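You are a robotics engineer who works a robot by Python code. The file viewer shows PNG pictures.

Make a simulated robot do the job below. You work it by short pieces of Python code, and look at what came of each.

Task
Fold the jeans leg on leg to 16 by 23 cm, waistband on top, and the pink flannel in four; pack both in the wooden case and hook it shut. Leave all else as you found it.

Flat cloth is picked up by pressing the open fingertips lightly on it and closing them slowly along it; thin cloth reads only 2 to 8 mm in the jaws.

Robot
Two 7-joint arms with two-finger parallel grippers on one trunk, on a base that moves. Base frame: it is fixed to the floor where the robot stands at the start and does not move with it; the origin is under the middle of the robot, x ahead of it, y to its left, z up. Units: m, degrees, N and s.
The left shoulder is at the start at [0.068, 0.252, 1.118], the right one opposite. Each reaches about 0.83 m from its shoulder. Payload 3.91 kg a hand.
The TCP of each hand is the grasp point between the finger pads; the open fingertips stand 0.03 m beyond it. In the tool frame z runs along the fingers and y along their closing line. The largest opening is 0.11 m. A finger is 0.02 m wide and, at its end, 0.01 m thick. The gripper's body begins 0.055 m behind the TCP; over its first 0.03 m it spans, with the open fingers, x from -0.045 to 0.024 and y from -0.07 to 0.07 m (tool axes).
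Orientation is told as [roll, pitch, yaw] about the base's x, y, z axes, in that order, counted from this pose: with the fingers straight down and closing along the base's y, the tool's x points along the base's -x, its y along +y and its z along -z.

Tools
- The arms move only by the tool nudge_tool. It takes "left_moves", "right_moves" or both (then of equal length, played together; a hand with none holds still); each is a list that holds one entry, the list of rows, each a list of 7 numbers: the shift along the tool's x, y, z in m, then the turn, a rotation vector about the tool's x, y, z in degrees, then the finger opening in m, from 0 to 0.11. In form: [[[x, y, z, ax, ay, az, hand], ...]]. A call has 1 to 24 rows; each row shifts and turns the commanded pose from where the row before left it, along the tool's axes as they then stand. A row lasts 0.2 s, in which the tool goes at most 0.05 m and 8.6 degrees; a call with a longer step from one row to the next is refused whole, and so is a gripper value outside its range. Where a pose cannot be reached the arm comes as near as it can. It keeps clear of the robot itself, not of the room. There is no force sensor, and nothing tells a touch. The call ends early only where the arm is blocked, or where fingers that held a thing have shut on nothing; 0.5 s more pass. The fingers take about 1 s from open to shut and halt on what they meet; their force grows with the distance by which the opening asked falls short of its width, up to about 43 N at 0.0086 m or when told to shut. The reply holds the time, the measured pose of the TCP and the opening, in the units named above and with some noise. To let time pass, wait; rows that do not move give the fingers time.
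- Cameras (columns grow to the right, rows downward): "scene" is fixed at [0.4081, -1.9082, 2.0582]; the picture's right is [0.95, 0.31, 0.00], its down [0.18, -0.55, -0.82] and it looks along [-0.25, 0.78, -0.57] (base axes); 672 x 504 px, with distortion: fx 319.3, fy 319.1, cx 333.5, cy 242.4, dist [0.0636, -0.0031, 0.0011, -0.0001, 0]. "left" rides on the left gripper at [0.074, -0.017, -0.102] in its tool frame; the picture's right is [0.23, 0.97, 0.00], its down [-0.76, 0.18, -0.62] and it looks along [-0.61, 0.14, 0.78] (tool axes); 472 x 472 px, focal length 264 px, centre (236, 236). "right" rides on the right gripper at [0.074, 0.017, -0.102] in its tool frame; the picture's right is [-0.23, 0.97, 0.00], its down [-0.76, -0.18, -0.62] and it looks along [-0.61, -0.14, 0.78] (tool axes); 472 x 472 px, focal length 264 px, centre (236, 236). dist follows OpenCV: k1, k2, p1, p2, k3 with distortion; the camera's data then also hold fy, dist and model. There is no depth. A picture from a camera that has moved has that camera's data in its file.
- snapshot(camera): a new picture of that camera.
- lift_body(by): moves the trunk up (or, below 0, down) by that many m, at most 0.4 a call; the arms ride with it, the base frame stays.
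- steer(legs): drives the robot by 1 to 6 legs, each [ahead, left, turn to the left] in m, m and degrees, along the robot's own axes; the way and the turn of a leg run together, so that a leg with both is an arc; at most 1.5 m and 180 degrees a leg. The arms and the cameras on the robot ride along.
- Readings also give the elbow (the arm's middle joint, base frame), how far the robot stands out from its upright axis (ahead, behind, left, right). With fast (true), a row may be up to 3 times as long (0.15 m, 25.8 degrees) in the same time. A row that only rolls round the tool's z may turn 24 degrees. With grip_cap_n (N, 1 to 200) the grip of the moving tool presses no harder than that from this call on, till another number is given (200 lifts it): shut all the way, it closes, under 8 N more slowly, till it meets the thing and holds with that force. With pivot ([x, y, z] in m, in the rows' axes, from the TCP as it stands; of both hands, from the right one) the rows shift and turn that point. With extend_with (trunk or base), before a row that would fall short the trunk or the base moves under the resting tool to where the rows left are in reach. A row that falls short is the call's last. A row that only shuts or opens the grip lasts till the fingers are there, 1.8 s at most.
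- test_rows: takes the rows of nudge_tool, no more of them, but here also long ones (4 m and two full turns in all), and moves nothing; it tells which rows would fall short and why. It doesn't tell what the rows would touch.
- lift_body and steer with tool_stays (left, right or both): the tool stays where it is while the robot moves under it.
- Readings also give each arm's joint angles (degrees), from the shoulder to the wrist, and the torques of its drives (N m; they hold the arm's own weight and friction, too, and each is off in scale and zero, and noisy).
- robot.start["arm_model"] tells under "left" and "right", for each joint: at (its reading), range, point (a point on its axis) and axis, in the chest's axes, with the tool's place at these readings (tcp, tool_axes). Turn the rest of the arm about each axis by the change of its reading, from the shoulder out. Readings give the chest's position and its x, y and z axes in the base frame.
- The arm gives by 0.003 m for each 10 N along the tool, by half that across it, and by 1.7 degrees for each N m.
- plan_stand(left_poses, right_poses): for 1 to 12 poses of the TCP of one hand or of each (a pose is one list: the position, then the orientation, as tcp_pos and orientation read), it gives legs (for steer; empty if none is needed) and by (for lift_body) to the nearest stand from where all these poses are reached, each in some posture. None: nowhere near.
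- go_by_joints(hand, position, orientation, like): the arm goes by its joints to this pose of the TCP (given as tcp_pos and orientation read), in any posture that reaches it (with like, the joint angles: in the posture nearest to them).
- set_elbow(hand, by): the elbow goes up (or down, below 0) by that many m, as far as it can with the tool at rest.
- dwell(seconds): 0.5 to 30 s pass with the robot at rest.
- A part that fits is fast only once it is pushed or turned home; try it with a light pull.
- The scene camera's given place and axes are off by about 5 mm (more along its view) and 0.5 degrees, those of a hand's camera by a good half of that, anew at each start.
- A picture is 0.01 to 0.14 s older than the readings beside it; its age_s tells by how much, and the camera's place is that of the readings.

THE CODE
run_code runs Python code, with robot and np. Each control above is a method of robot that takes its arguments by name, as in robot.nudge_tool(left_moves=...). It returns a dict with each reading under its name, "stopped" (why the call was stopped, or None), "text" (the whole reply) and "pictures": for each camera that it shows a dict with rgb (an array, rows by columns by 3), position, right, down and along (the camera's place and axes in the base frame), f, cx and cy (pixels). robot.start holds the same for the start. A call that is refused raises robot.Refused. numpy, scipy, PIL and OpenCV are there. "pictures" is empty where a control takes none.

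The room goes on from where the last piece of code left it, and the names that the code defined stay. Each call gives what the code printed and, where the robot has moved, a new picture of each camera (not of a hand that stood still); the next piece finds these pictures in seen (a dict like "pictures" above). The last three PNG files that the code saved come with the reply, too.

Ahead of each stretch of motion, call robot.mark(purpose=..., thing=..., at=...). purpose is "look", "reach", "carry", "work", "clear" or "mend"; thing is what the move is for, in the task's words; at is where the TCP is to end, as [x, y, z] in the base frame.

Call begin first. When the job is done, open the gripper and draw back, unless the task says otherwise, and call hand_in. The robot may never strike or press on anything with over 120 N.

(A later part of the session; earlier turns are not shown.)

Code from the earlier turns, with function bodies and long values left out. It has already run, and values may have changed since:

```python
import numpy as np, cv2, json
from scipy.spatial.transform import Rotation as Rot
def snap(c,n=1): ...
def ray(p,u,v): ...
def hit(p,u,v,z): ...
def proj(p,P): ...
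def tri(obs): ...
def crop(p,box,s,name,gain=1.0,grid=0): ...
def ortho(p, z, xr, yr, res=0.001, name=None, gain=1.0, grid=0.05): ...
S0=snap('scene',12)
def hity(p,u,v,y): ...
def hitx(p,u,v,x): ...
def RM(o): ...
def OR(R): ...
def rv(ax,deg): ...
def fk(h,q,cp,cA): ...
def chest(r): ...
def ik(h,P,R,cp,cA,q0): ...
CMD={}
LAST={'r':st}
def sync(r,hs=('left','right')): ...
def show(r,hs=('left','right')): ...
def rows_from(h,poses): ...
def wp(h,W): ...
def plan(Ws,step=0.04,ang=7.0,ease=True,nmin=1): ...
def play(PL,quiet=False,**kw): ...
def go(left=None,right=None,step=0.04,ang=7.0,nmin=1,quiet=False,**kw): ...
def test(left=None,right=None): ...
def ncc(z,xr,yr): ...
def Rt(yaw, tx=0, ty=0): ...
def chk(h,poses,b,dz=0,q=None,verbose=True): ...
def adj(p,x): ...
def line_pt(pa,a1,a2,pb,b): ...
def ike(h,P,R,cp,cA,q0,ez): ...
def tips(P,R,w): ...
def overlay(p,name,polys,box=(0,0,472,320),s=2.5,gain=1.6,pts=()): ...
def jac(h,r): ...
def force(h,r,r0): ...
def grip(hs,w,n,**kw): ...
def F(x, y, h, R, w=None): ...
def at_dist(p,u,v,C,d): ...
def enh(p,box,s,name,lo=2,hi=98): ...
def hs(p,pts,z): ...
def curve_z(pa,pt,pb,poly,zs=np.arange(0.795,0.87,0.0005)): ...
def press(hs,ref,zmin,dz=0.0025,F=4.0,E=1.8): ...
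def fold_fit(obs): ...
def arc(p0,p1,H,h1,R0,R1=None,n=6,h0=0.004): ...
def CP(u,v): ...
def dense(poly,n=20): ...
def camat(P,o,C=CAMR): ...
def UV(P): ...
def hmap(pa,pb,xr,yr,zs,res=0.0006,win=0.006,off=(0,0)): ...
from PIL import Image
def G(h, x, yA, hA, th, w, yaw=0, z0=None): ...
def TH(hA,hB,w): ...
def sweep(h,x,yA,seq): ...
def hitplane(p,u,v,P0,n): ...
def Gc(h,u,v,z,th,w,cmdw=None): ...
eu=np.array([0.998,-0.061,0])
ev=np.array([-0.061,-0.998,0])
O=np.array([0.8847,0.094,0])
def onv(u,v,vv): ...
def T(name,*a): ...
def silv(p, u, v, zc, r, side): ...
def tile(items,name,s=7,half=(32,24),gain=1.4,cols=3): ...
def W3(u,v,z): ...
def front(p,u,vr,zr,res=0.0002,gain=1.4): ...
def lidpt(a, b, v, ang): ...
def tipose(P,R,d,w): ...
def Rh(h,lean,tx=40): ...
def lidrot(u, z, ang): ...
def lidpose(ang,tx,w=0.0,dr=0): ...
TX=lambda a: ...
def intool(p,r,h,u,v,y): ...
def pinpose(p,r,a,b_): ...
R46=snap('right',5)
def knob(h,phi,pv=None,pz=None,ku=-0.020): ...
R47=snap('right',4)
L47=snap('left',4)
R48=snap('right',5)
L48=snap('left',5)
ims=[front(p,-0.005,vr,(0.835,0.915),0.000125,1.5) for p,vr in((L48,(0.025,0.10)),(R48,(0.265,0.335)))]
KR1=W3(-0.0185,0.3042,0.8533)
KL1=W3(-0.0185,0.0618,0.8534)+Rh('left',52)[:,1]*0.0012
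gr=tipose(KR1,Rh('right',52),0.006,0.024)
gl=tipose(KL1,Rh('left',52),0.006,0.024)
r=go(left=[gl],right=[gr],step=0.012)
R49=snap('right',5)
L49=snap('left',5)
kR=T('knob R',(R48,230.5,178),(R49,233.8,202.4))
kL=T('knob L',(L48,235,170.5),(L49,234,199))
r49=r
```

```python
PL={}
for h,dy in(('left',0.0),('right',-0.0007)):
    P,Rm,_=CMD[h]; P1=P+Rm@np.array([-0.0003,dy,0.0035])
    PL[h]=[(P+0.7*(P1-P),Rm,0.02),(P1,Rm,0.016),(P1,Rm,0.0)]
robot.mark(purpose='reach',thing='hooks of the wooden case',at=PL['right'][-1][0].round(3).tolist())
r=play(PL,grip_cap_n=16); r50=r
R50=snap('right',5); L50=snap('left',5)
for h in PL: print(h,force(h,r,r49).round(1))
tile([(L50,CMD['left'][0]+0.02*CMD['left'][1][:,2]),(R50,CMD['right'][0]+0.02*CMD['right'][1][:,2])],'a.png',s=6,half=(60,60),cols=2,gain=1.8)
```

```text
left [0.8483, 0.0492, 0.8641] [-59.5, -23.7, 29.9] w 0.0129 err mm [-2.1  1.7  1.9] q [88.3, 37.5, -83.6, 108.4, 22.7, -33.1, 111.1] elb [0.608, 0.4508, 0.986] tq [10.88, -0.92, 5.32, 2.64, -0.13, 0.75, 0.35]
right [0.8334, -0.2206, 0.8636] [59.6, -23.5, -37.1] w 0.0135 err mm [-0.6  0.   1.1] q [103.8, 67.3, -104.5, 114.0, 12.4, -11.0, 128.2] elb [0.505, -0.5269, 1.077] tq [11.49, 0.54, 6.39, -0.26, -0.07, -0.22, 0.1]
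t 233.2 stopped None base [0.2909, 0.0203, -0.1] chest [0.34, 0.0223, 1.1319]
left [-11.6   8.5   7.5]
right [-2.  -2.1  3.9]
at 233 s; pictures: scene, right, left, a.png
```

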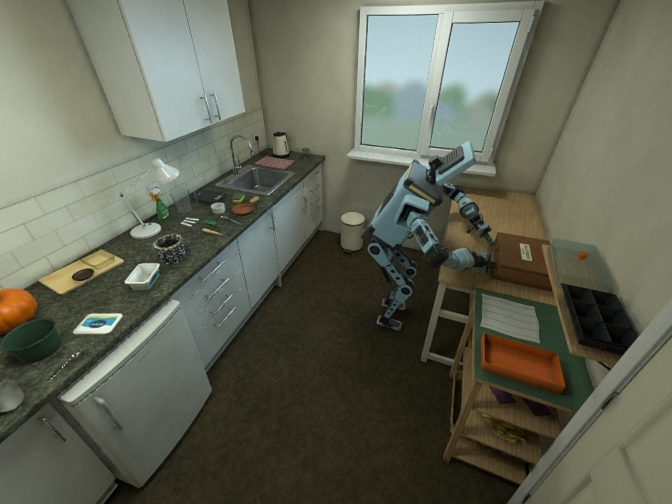

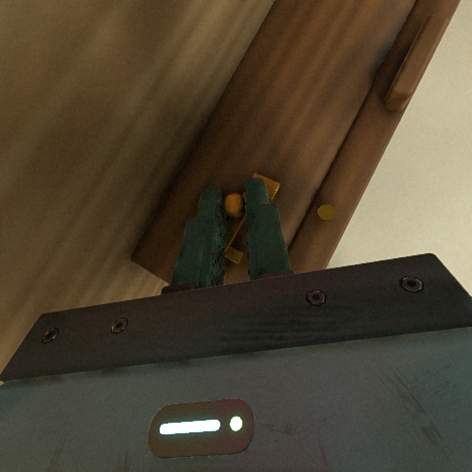

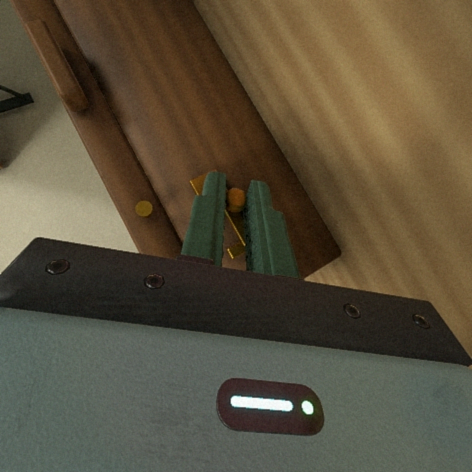

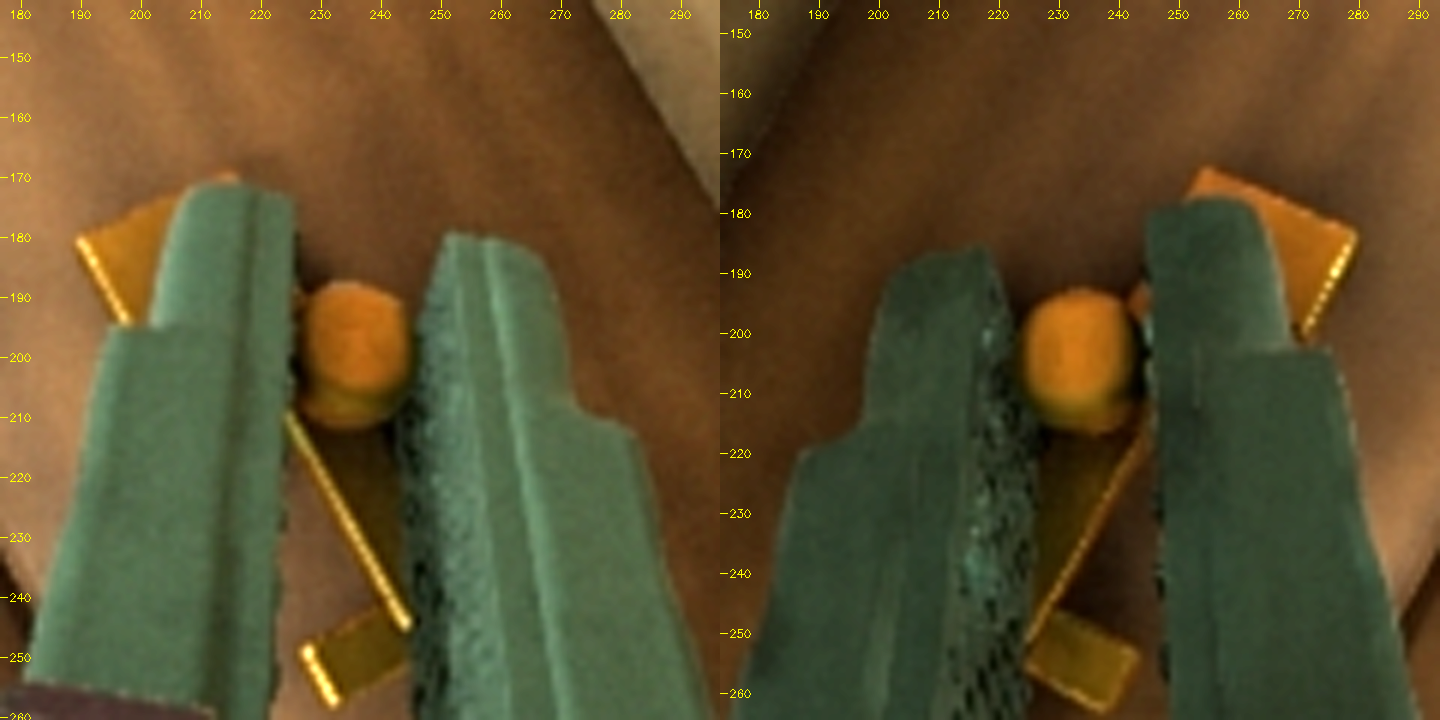

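```python
eU=eu/np.linalg.norm(eu)
base={}
for h in('left','right'):
    P=np.array(r50[h+'_tcp_pos']); base[h]=(P-0.0006*eU+np.array([-0.0004,0,0.0002]),CMD[h][1])
PV={'right':W3(0,0.284,0.8625),'left':W3(0,0.082,0.863)+Rh('left',52)[:,1]*0.0012}
def turn(h,phi,drift=(0,0)):
    s=1 if h=='right' else -1; Q=rv(eU,-s*phi); P,Rm=base[h]
    return (PV[h]+Q@(P-PV[h])+(ev*drift[0]+np.array([0,0,drift[1]]))*phi/90,Q@Rm,0.0)
e=turn('right',90); print(e[0],OR(e[1]),OR(Rh('right',-38)),UV(e[0]+0.023*e[1][:,2]),(e[0]+0.023*e[1][:,2])[2])
ph=[2,6,12,19,26,33,40,47,54,61,68,74,80,85,88,90]
rows=[turn('right',p,(-0.0015,0.001)) for p in ph]
test(right=rows[2::3]+[rows[-1]])
```

```text
[ 0.83450634 -0.18612051  0.89570717] [-45.56557139 -30.43458888  23.82386207] [-45.56434452 -30.43254124  23.82093587] [-0.018  0.293] 0.8818237820506465
every row is in reach
at 233 s; pictures: scene
```

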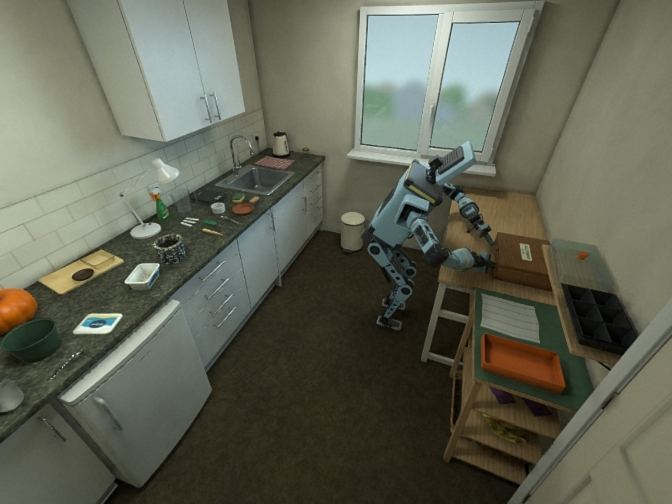

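```python
robot.mark(purpose='work',thing='right hook of the wooden case',at=rows[-1][0].round(3).tolist())
r=play({'right':rows,'left':[(base['left'][0],base['left'][1],0.0)]*len(rows)}); r51=r
R51=snap('right',5); L51=snap('left',3)
tile([(R51,CMD['right'][0]+0.02*CMD['right'][1][:,2])],'a.png',s=7,half=(70,65),cols=1,gain=1.8)
Image.fromarray(front(R51,-0.005,(0.25,0.335),(0.835,0.92),0.000125,1.8)).save('b.png')
```

```text
right [0.8353, -0.1859, 0.8976] [-45.8, -30.5, 23.7] w 0.0126 err mm [ 0.7 -1.3  0.9] q [132.4, 23.0, -127.2, 113.0, 49.9, -92.6, 86.6] elb [0.668, -0.3401, 1.1831] tq [16.53, -2.73, 6.83, -2.39, -0.85, -0.17, 0.08]
left [0.8481, 0.0494, 0.8642] [-59.4, -23.8, 30.0] w 0.0126 err mm [ 0.8  0.2 -0.1] q [88.2, 37.6, -83.3, 108.8, 22.5, -33.5, 111.2] elb [0.6081, 0.4521, 0.9854] tq [10.21, 0.22, 5.34, 6.14, -0.06, 0.98, 0.39]
t 236.8 stopped None base [0.2909, 0.0202, -0.1] chest [0.341, 0.0216, 1.1313]
at 237 s; pictures: scene, right, a.png, b.png
```

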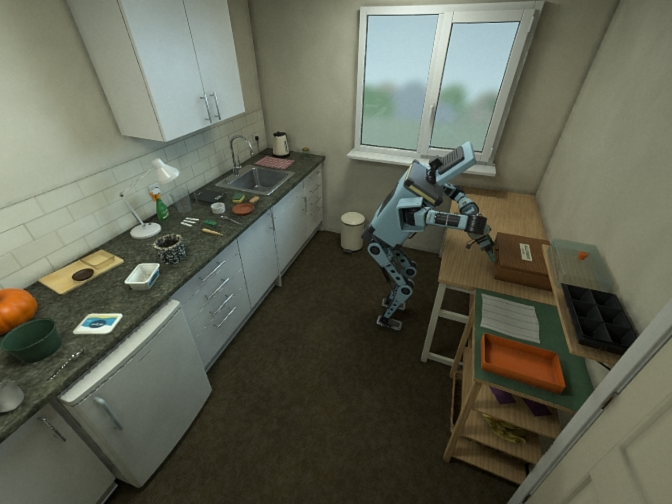

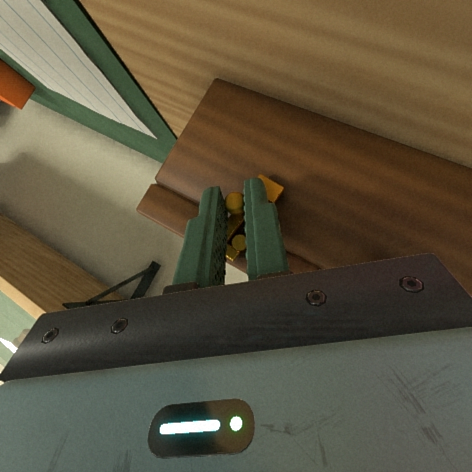

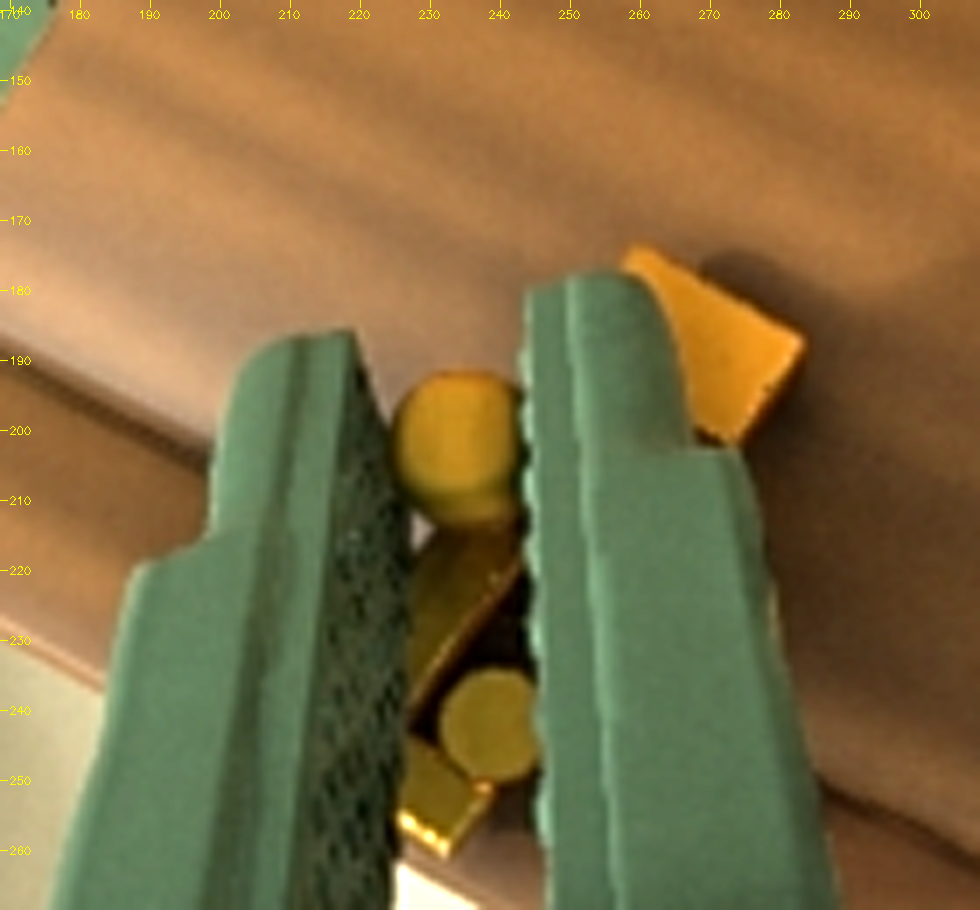

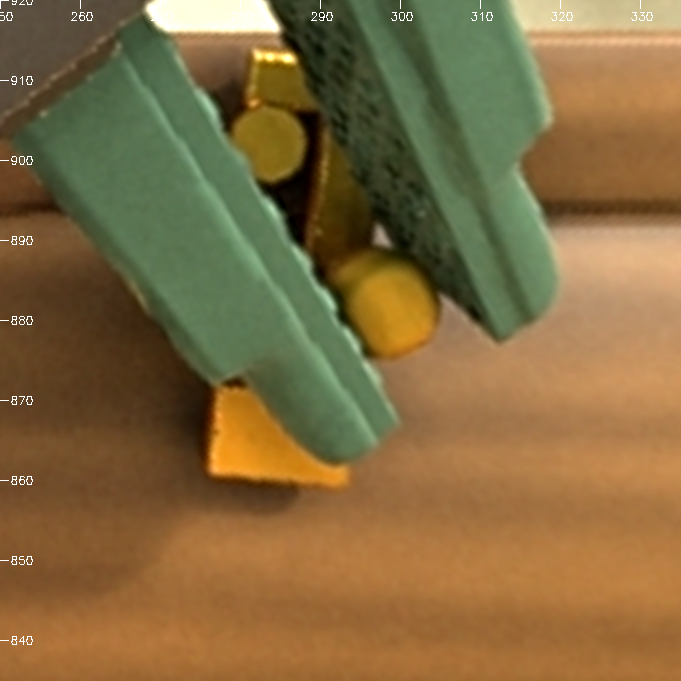

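```python
def more(h,pv,pz,phis):
    s=1 if h=='right' else -1; P,Rm,_=CMD[h]; C=W3(0,pv,pz)
    return [(C+rv(eU,-s*p)@(P-C),rv(eU,-s*p)@Rm,0.0) for p in phis]
rows=more('right',0.282,0.864,[2,5,7.5,9.5])
robot.mark(purpose='work',thing='right hook of the wooden case',at=rows[-1][0].round(3).tolist())
r=play({'right':rows}); print(force('right',r,r51).round(1))
R52=snap('right',5)
Image.fromarray(np.hstack([front(p,-0.005,(0.25,0.335),(0.835,0.92),0.000125,1.8) for p in(R51,R52)])).save('b.png')
```

```text
right [0.8352, -0.1815, 0.8966] [-55.3, -25.9, 28.2] w 0.0126 err mm [ 0.3 -2.3  0.5] q [131.4, 17.4, -129.2, 109.6, 51.1, -98.6, 83.7] elb [0.6769, -0.3101, 1.1781] tq [16.52, -3.23, 7.17, -2.12, -0.71, 0.07, 0.07]
t 237.9 stopped None base [0.2909, 0.0202, -0.1] chest [0.3411, 0.0215, 1.1313]
[ 0.6 -1.1 -0.1]
at 238 s; pictures: scene, right, b.png
```

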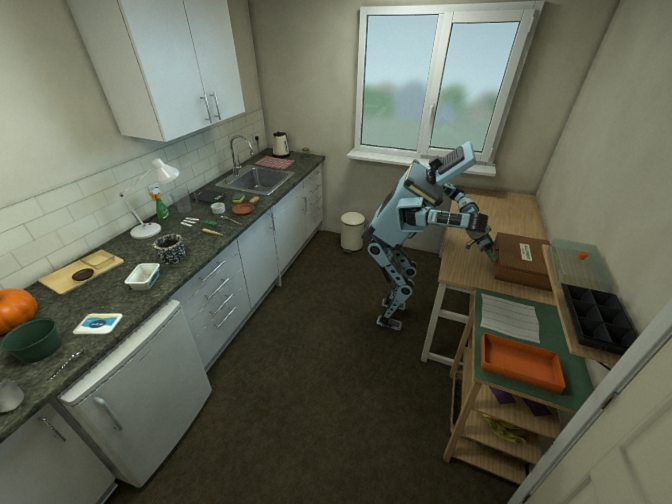

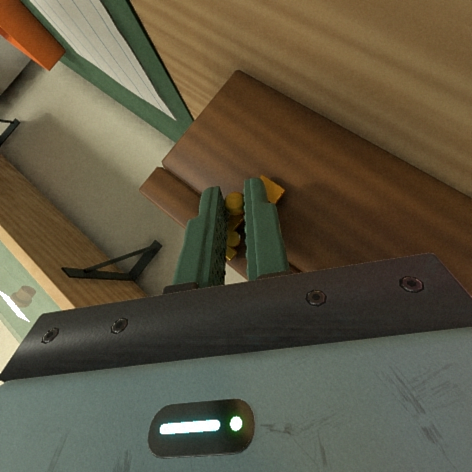

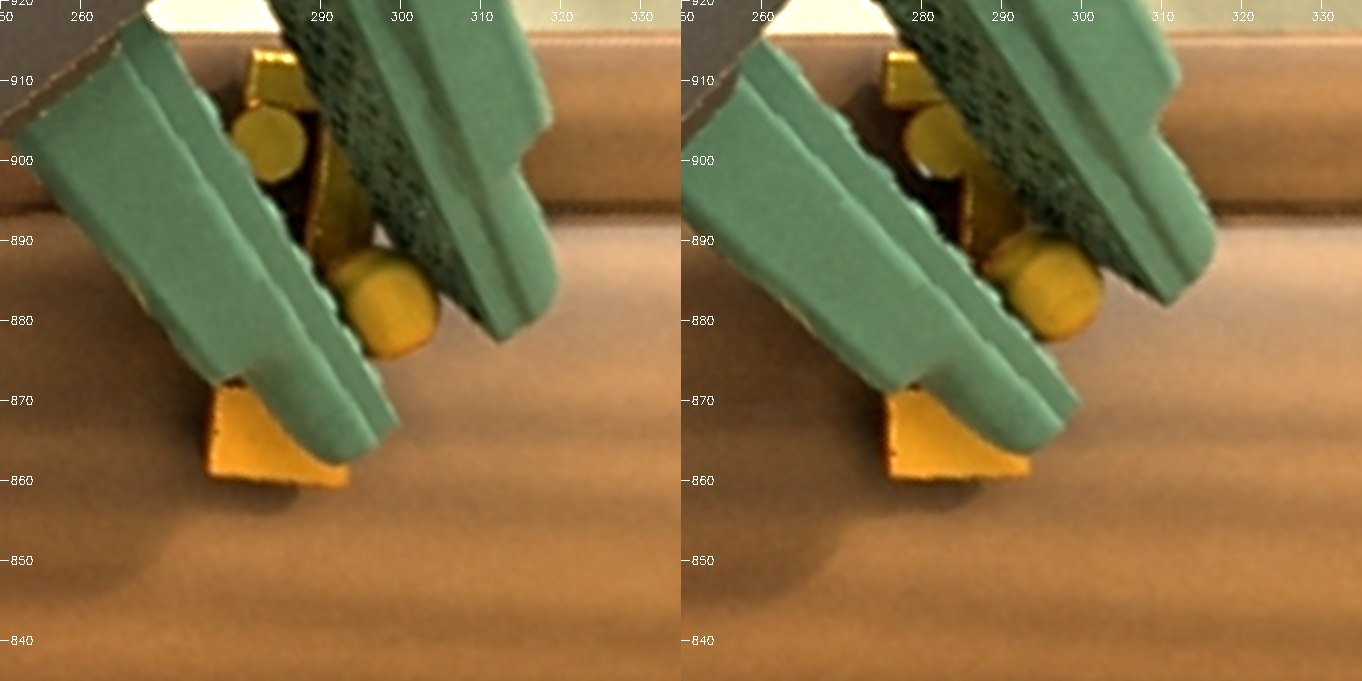

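```python
P,Rm,_=CMD['right']
robot.mark(purpose='clear',thing='right hook of the wooden case',at=[0.74,-0.23,0.945])
r=play({'right':[(P+Rm[:,1]*(-0.001),Rm,0.028)]},quiet=True,grip_cap_n=200)
back=(P-0.03*Rm[:,2]-0.012*eU,Rm,0.04)
rest=((0.74,-0.23,0.945),Rh('right',0,45),0.06)
pr_=plan({'right':[back,rest]},step=0.022,ang=5.5)['right']
ph=[0,0,0,2,6,12,19,26,33,40,47,54,61,68,75,81,86,90,93,95]
pl_=[turn('left',p,(0.0,0.001)) for p in ph]
pr_=pr_+[pr_[-1]]*(len(pl_)-len(pr_)); print(len(pr_),len(pl_))
idx=[2,6,10,14,19]
test(left=[pl_[i] for i in idx],right=[pr_[i] for i in idx])
robot.mark(purpose='work',thing='left hook of the wooden case',at=pl_[-1][0].round(3).tolist())
r=play({'left':pl_,'right':pr_},grip_cap_n=16); r53=r
R53=snap('right',5); L53=snap('left',5)
Image.fromarray(np.hstack([front(L53,-0.005,(0.03,0.115),(0.835,0.92),0.000125,1.8),front(R53,-0.005,(0.25,0.335),(0.835,0.92),0.000125,1.6)])).save('b.png')
```

```text
20 20
right hand would fall short: row 4, 5 (row 4: joint 4 at its end (1 is at the shoulder); short by 0.004 m and 1.0 degrees; the last pose is in reach with the trunk moved by 0.05 m; with extend_with the robot looks for a place from which the rows are in reach)
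left [0.846, 0.0351, 0.8914] [3.0, -39.8, -5.0] w 0.0126 err mm [ 1.1 25.3 -5.7] q [113.6, 16.3, -99.8, 103.6, 42.7, -81.4, 91.3] elb [0.687, 0.337, 1.0919] tq [12.28, -1.28, 6.83, 2.17, -0.69, 1.3, 0.29]
right [0.7441, -0.227, 0.9439] [-2.2, -44.7, -2.1] w 0.0594 err mm [ 4.1  3.  -1.1] q [138.0, 58.3, -122.8, 143.7, 37.2, -76.5, 99.2] elb [0.5461, -0.5009, 1.1741] tq [11.5, -4.1, 6.36, -1.98, -0.89, -0.43, 0.06]
t 241.9 stopped None base [0.2909, 0.0203, -0.1] chest [0.3411, 0.0219, 1.1318]
at 242 s; pictures: scene, right, left, b.png
```

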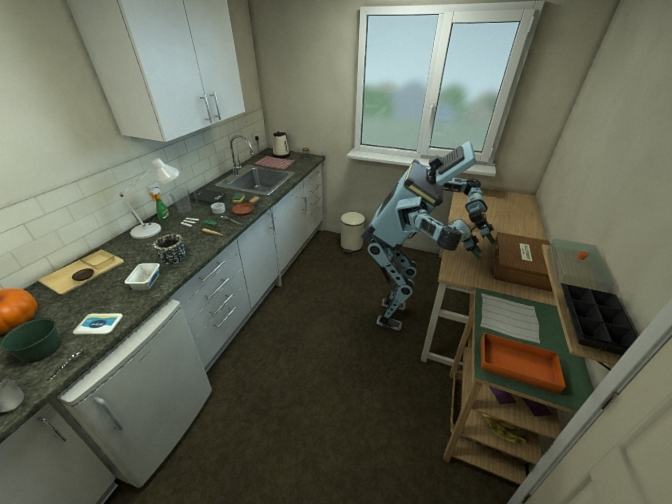

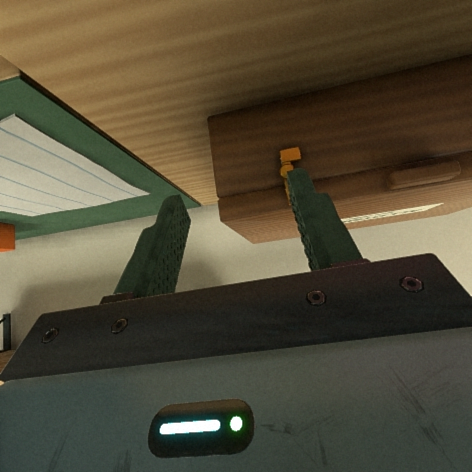

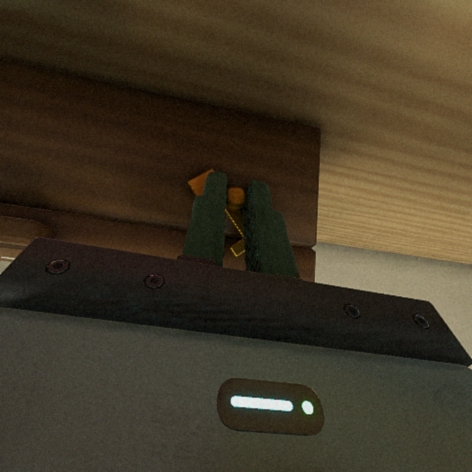

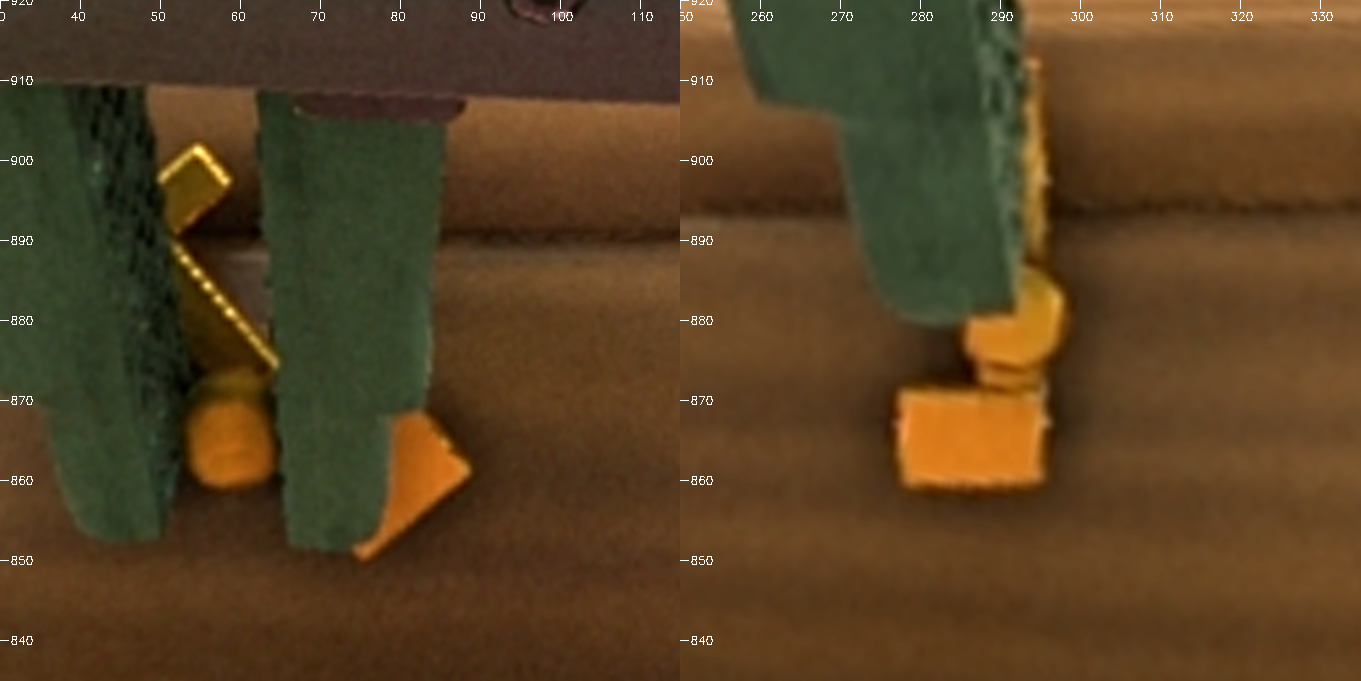

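```python
print(r53['text'][:600])
Pm=np.array(r53['left_tcp_pos']); Rme=RM(r53['left_orientation'])
es=[np.degrees(Rot.from_matrix(w[1].T@Rme).magnitude()) for w in pl_]; i=int(np.argmin(es)); print(i,ph[i],es[i],(Pm-pl_[i][0]).round(4))
CMD['left']=list(pl_[i]); sync(r53,('right',))
rows=[turn('left',p,(-0.0005,0.001)) for p in[56,60,66,73,80,86,91,94.5,97]]
test(left=rows[1::2]+[rows[-1]])
```

```text
t: 241.9
left_tcp_pos: [0.846, 0.0351, 0.8914]
left_orientation: [3.0, -39.8, -5.0]
left_grip_width: 0.0126
left_joint angles: [113.6, 16.3, -99.8, 103.6, 42.7, -81.4, 91.3]
left_joint torques: [12.28, -1.28, 6.83, 2.17, -0.69, 1.3, 0.29]
left_elbow: [0.687, 0.337, 1.0919]
right_tcp_pos: [0.7441, -0.227, 0.9439]
right_orientation: [-2.2, -44.7, -2.1]
right_grip_width: 0.0594
right_joint angles: [138.0, 58.3, -122.8, 143.7, 37.2, -76.5, 99.2]
right_joint torques: [11.5, -4.1, 6.36, -1.98, -0.89, -0.43, 0.06]
right_elbow: [0.5461, -0.5009, 1.1741]
right hand out of reach, approached as far as th
11 54 0.547674217634044 [-0.0003  0.0018 -0.0003]
every row is in reach
at 242 s; pictures: scene
```

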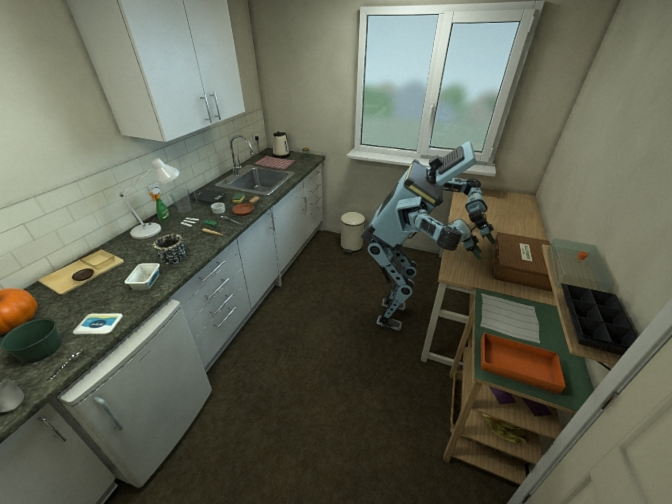

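```python
robot.mark(purpose='work',thing='left hook of the wooden case',at=rows[-1][0].round(3).tolist())
r=play({'left':rows}); r54=r
L54=snap('left',6)
Image.fromarray(front(L54,-0.005,(0.03,0.125),(0.835,0.92),0.000125,2.0)).save('b.png')
```

```text
left [0.8443, 0.0122, 0.8985] [53.0, -27.0, -34.0] w 0.0126 err mm [-0.6  3.   1.6] q [119.0, -7.8, -112.9, 82.7, 49.8, -105.1, 72.7] elb [0.686, 0.199, 1.1161] tq [11.4, -2.09, 5.15, 0.29, -0.62, 1.67, 0.27]
t 244.0 stopped None base [0.2909, 0.0203, -0.1] chest [0.3405, 0.0222, 1.1319]
at 244 s; pictures: scene, left, b.png
```

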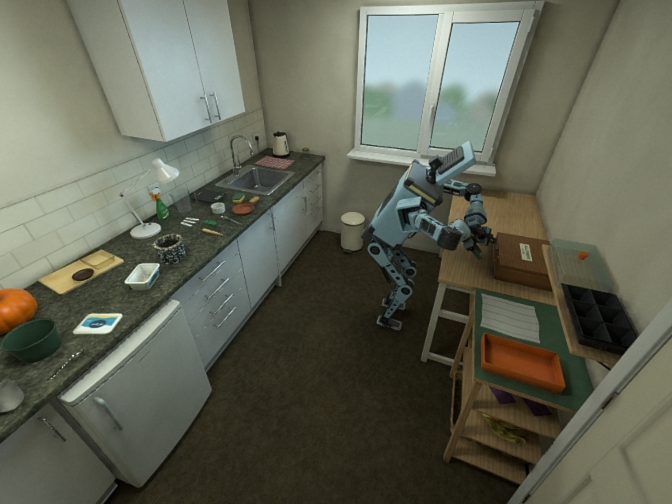

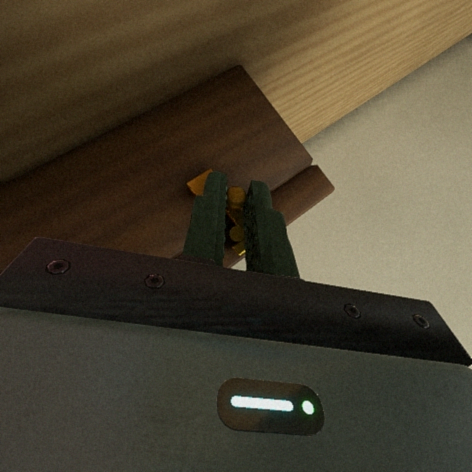

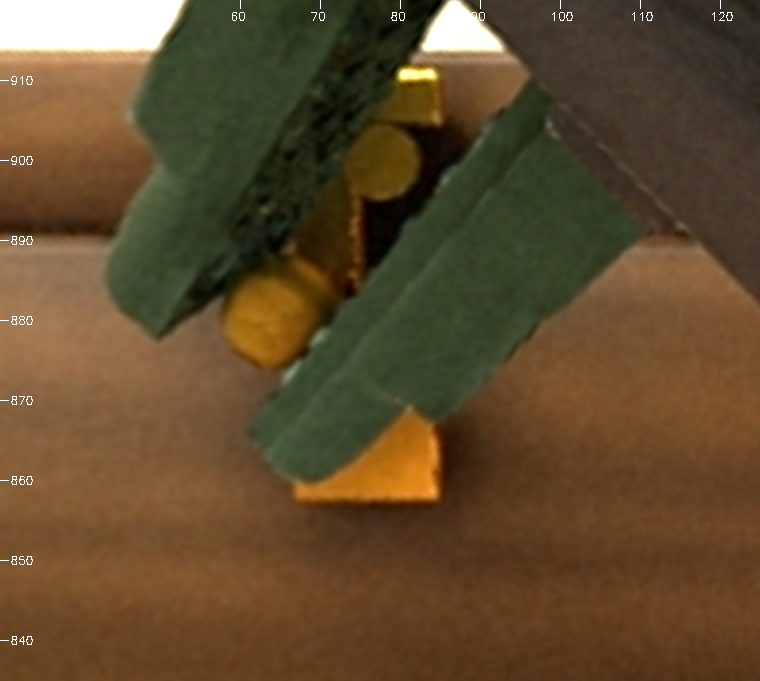

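```python
P,Rm,_=CMD['left']
back=(P-0.03*Rm[:,2]-0.012*eU+np.array([0,0.001,0]),Rm,0.04); rest=((0.77,0.07,0.945),Rh('left',0,45),0.07)
test(left=[back,rest])
robot.mark(purpose='clear',thing='left hook of the wooden case',at=[0.67,0.07,0.945])
r=play({'left':[(P+np.array([0,0.0012,0.0008]),Rm,0.028)]},quiet=True,grip_cap_n=200)
r=go(left=[back,rest],step=0.025,ang=6)
L55=snap('left',5)
r=robot.steer(legs=[[-0.10,0,0]]); sync(r); show(r)
L56=snap('left',6); R56=snap('right',6); S=snap('scene',8)
a=np.vstack([front(p,-0.005,(-0.02,0.385),(0.80,0.93),0.0003,1.6) for p in(L55,L56,R56)])
Image.fromarray(a).save('a.png')
crop(S,(420,160,660,400),5,'b.png',1.3); crop(S0,(420,160,660,400),5,'c.png',1.3)
```

```text
every row is in reach
left [0.7698, 0.0696, 0.9444] [-0.2, -45.0, -3.4] w 0.0684 err mm [-0.2 -0.4 -0.6] q [125.9, 22.6, -106.6, 126.8, 43.7, -86.2, 108.0] elb [0.6768, 0.3728, 1.161] tq [11.21, 0.01, 5.6, 0.26, -0.62, -0.23, 0.22]
t 247.7 stopped None base [0.2909, 0.0202, -0.1] chest [0.341, 0.0216, 1.1339]
left [0.6707, 0.0706, 0.9451] [-0.1, -45.0, -3.5] w 0.0684 err mm [0. 0. 0.] q [126.0, 22.6, -106.7, 126.8, 43.8, -86.1, 107.9] elb [0.5778, 0.374, 1.1609] tq [11.42, 0.22, 5.61, 0.53, -0.63, -0.22, 0.3]
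right [0.6444, -0.227, 0.9437] [-2.2, -44.7, -2.1] w 0.0594 err mm [0. 0. 0.] q [137.5, 58.2, -123.0, 143.6, 36.7, -76.4, 99.4] elb [0.4482, -0.4998, 1.1759] tq [11.77, -3.3, 6.4, -1.64, -0.88, -0.5, 0.11]
t 249.2 stopped None base [0.1926, 0.0239, -0.1] chest [0.2412, 0.0222, 1.134]
at 249 s; pictures: scene, right, left, a.png, b.png, c.png
```

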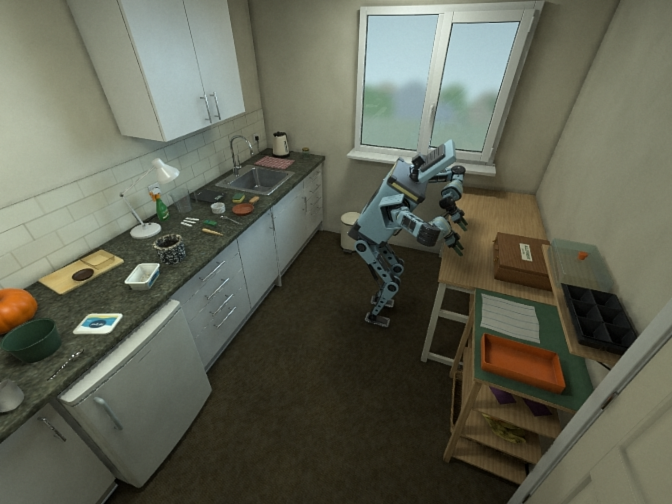

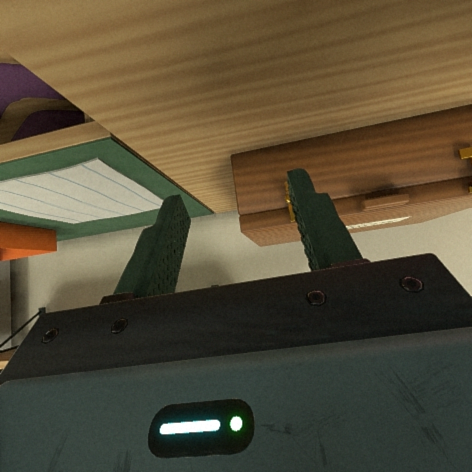

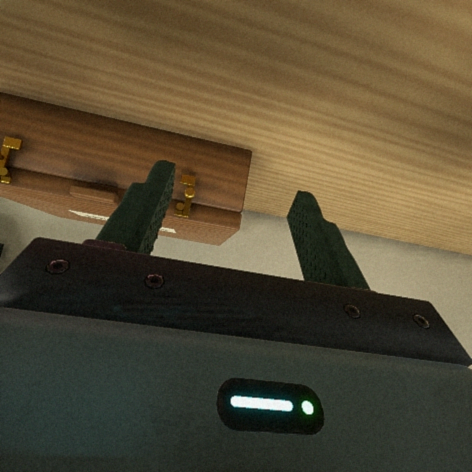

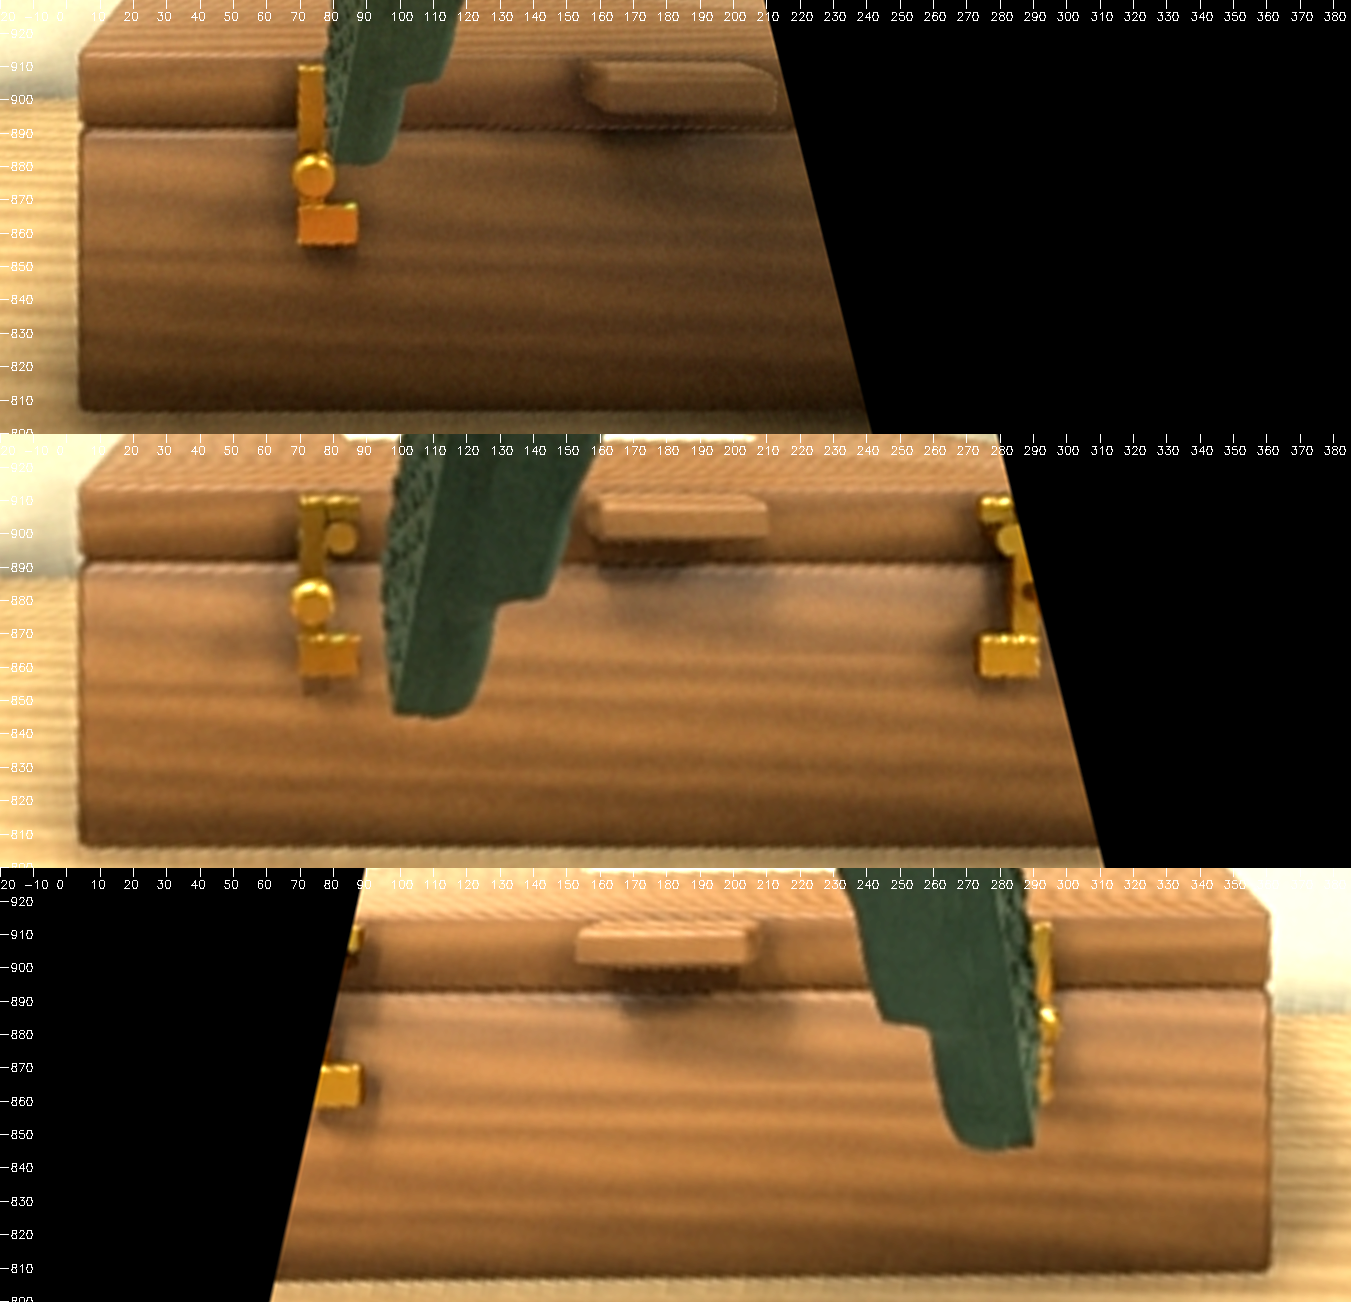

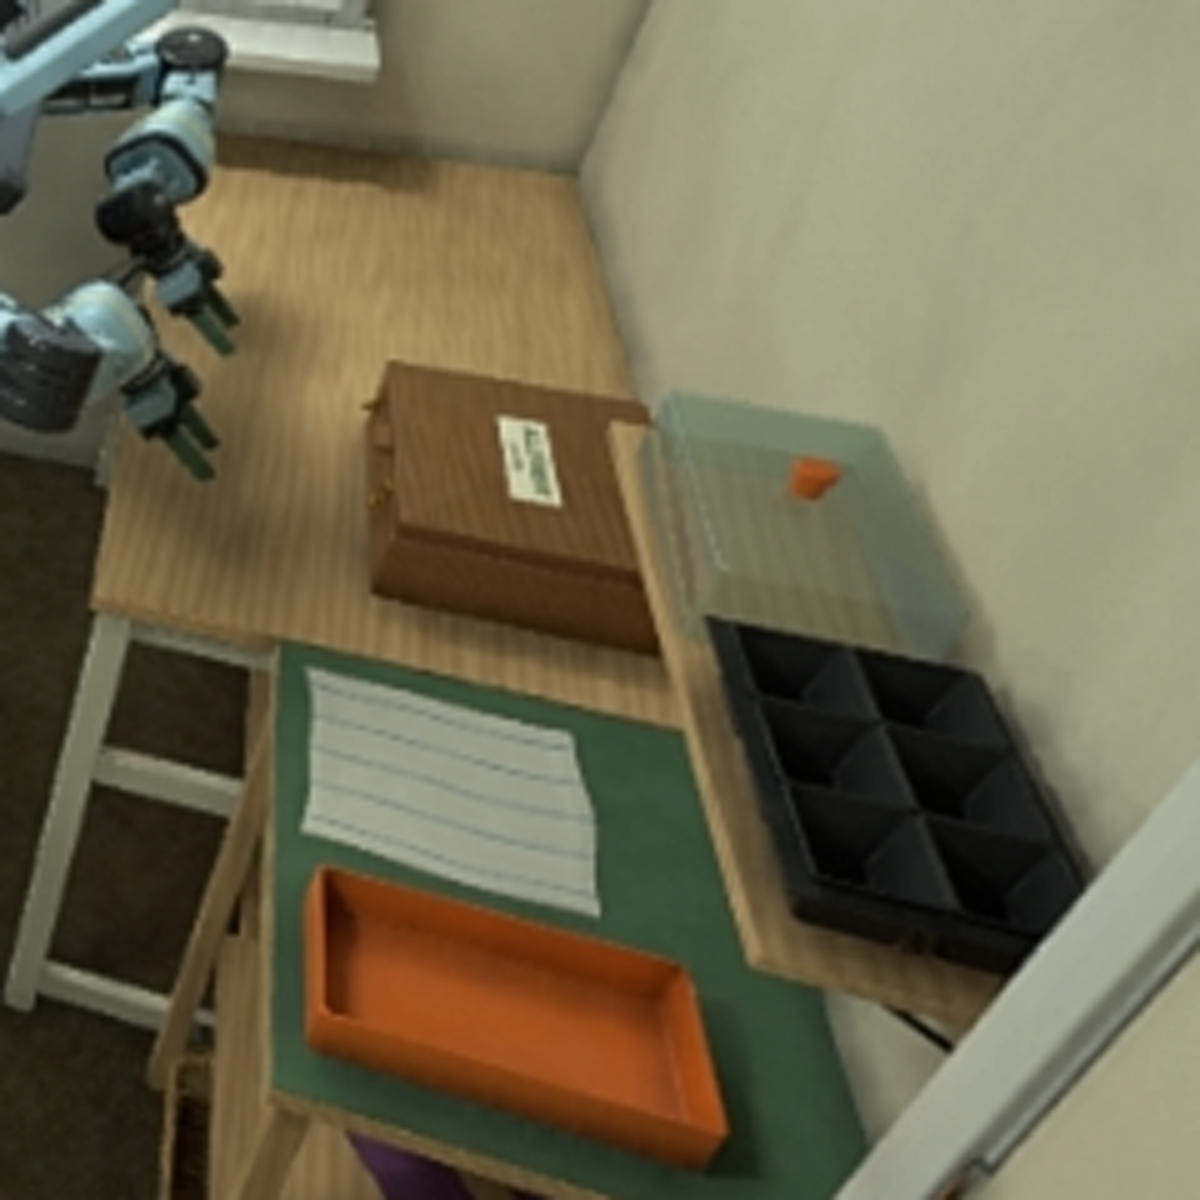

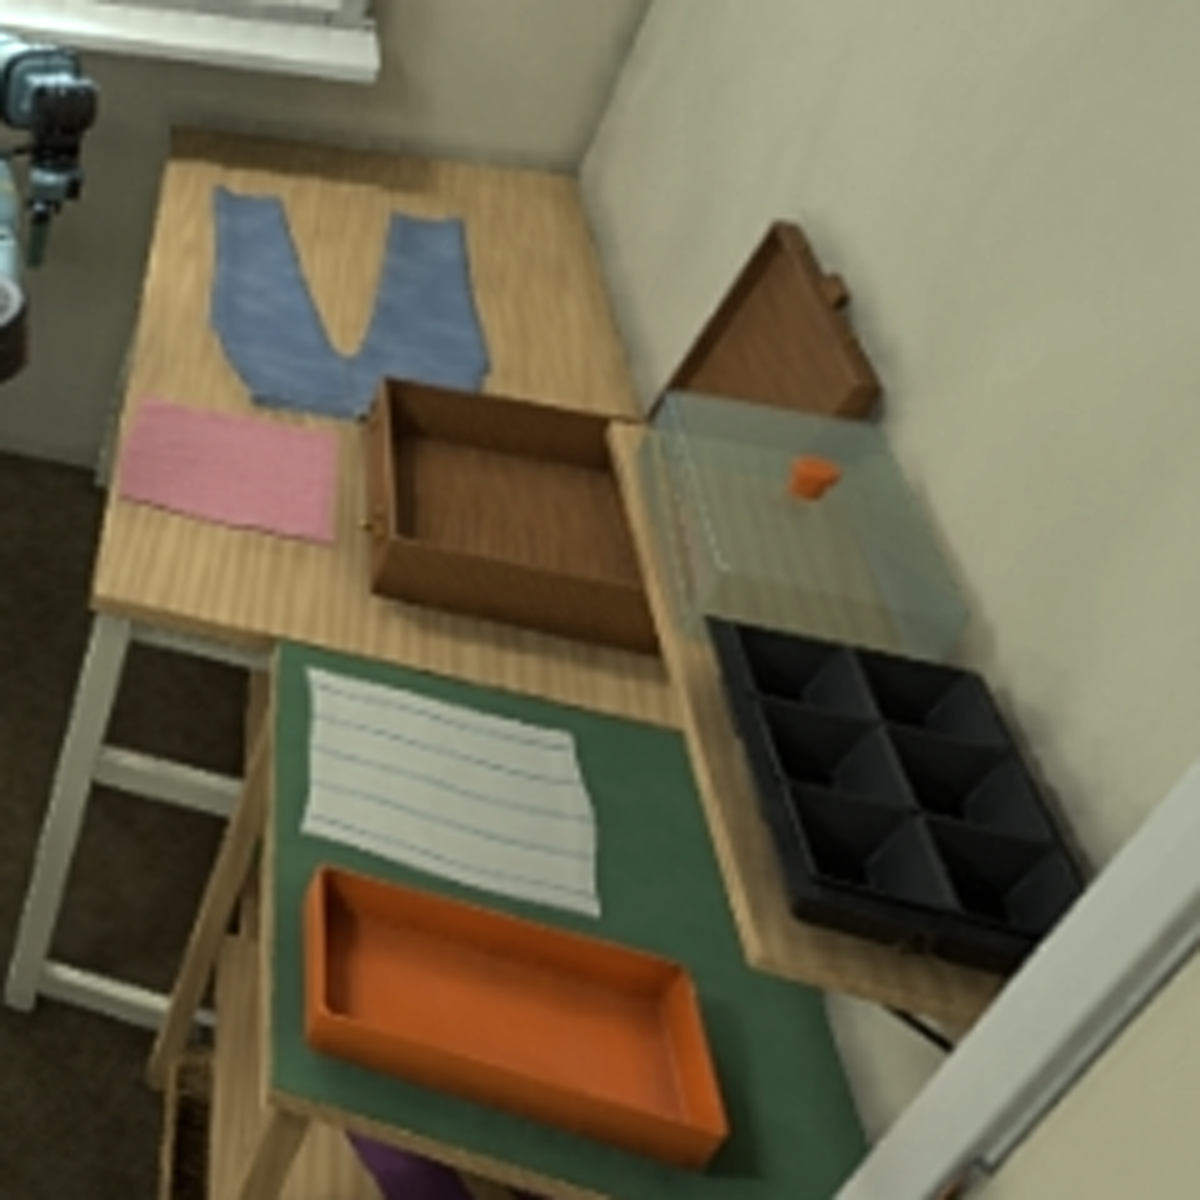

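```python
a=cv2.GaussianBlur(S0['rgb'].astype(np.float32),(0,0),1.2); b_=cv2.GaussianBlur(S['rgb'].astype(np.float32),(0,0),1.2)
b_*=np.median(a.reshape(-1,3),0)/np.median(b_.reshape(-1,3),0)
d=np.abs(a-b_).max(2); o=S['rgb'].copy(); o[d>22]=[255,0,255]
Image.fromarray(cv2.resize(o,None,fx=2,fy=2,interpolation=cv2.INTER_NEAREST)).save('a.png')
```

```text
at 249 s; pictures: a.png
```

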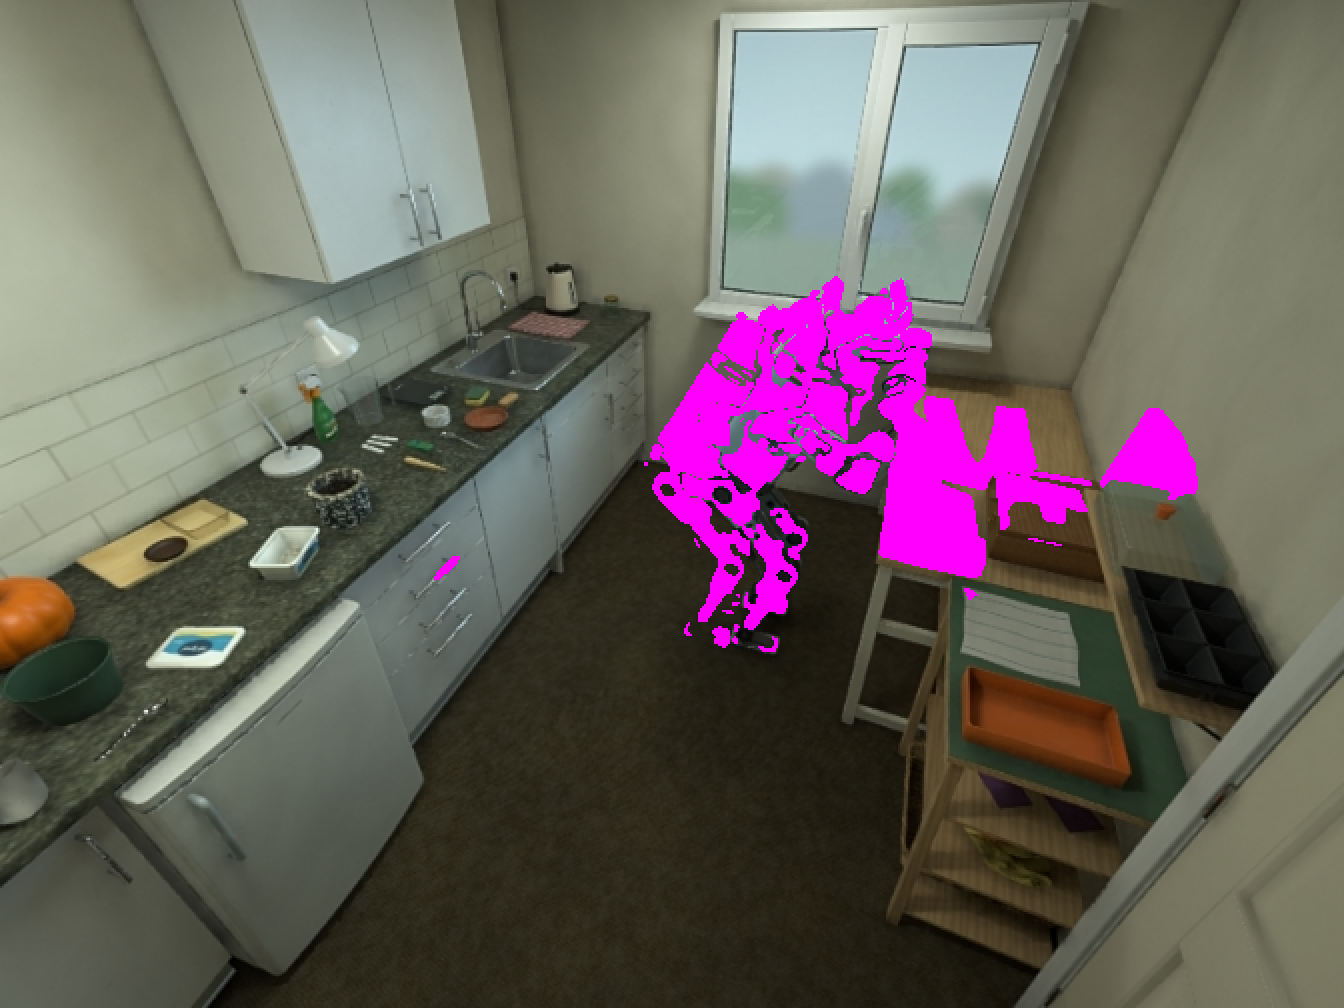

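```python
f=lambda p,b: cv2.resize(np.clip(p['rgb'][b[1]:b[3],b[0]:b[2]]*1.4,0,255).astype(np.uint8),None,fx=7,fy=7,interpolation=cv2.INTER_CUBIC)
Image.fromarray(np.vstack([np.hstack([f(S0,b),f(S,b)]) for b in((180,250,260,320),(460,270,540,340))])).save('a.png')
```

```text
at 249 s; pictures: a.png
```

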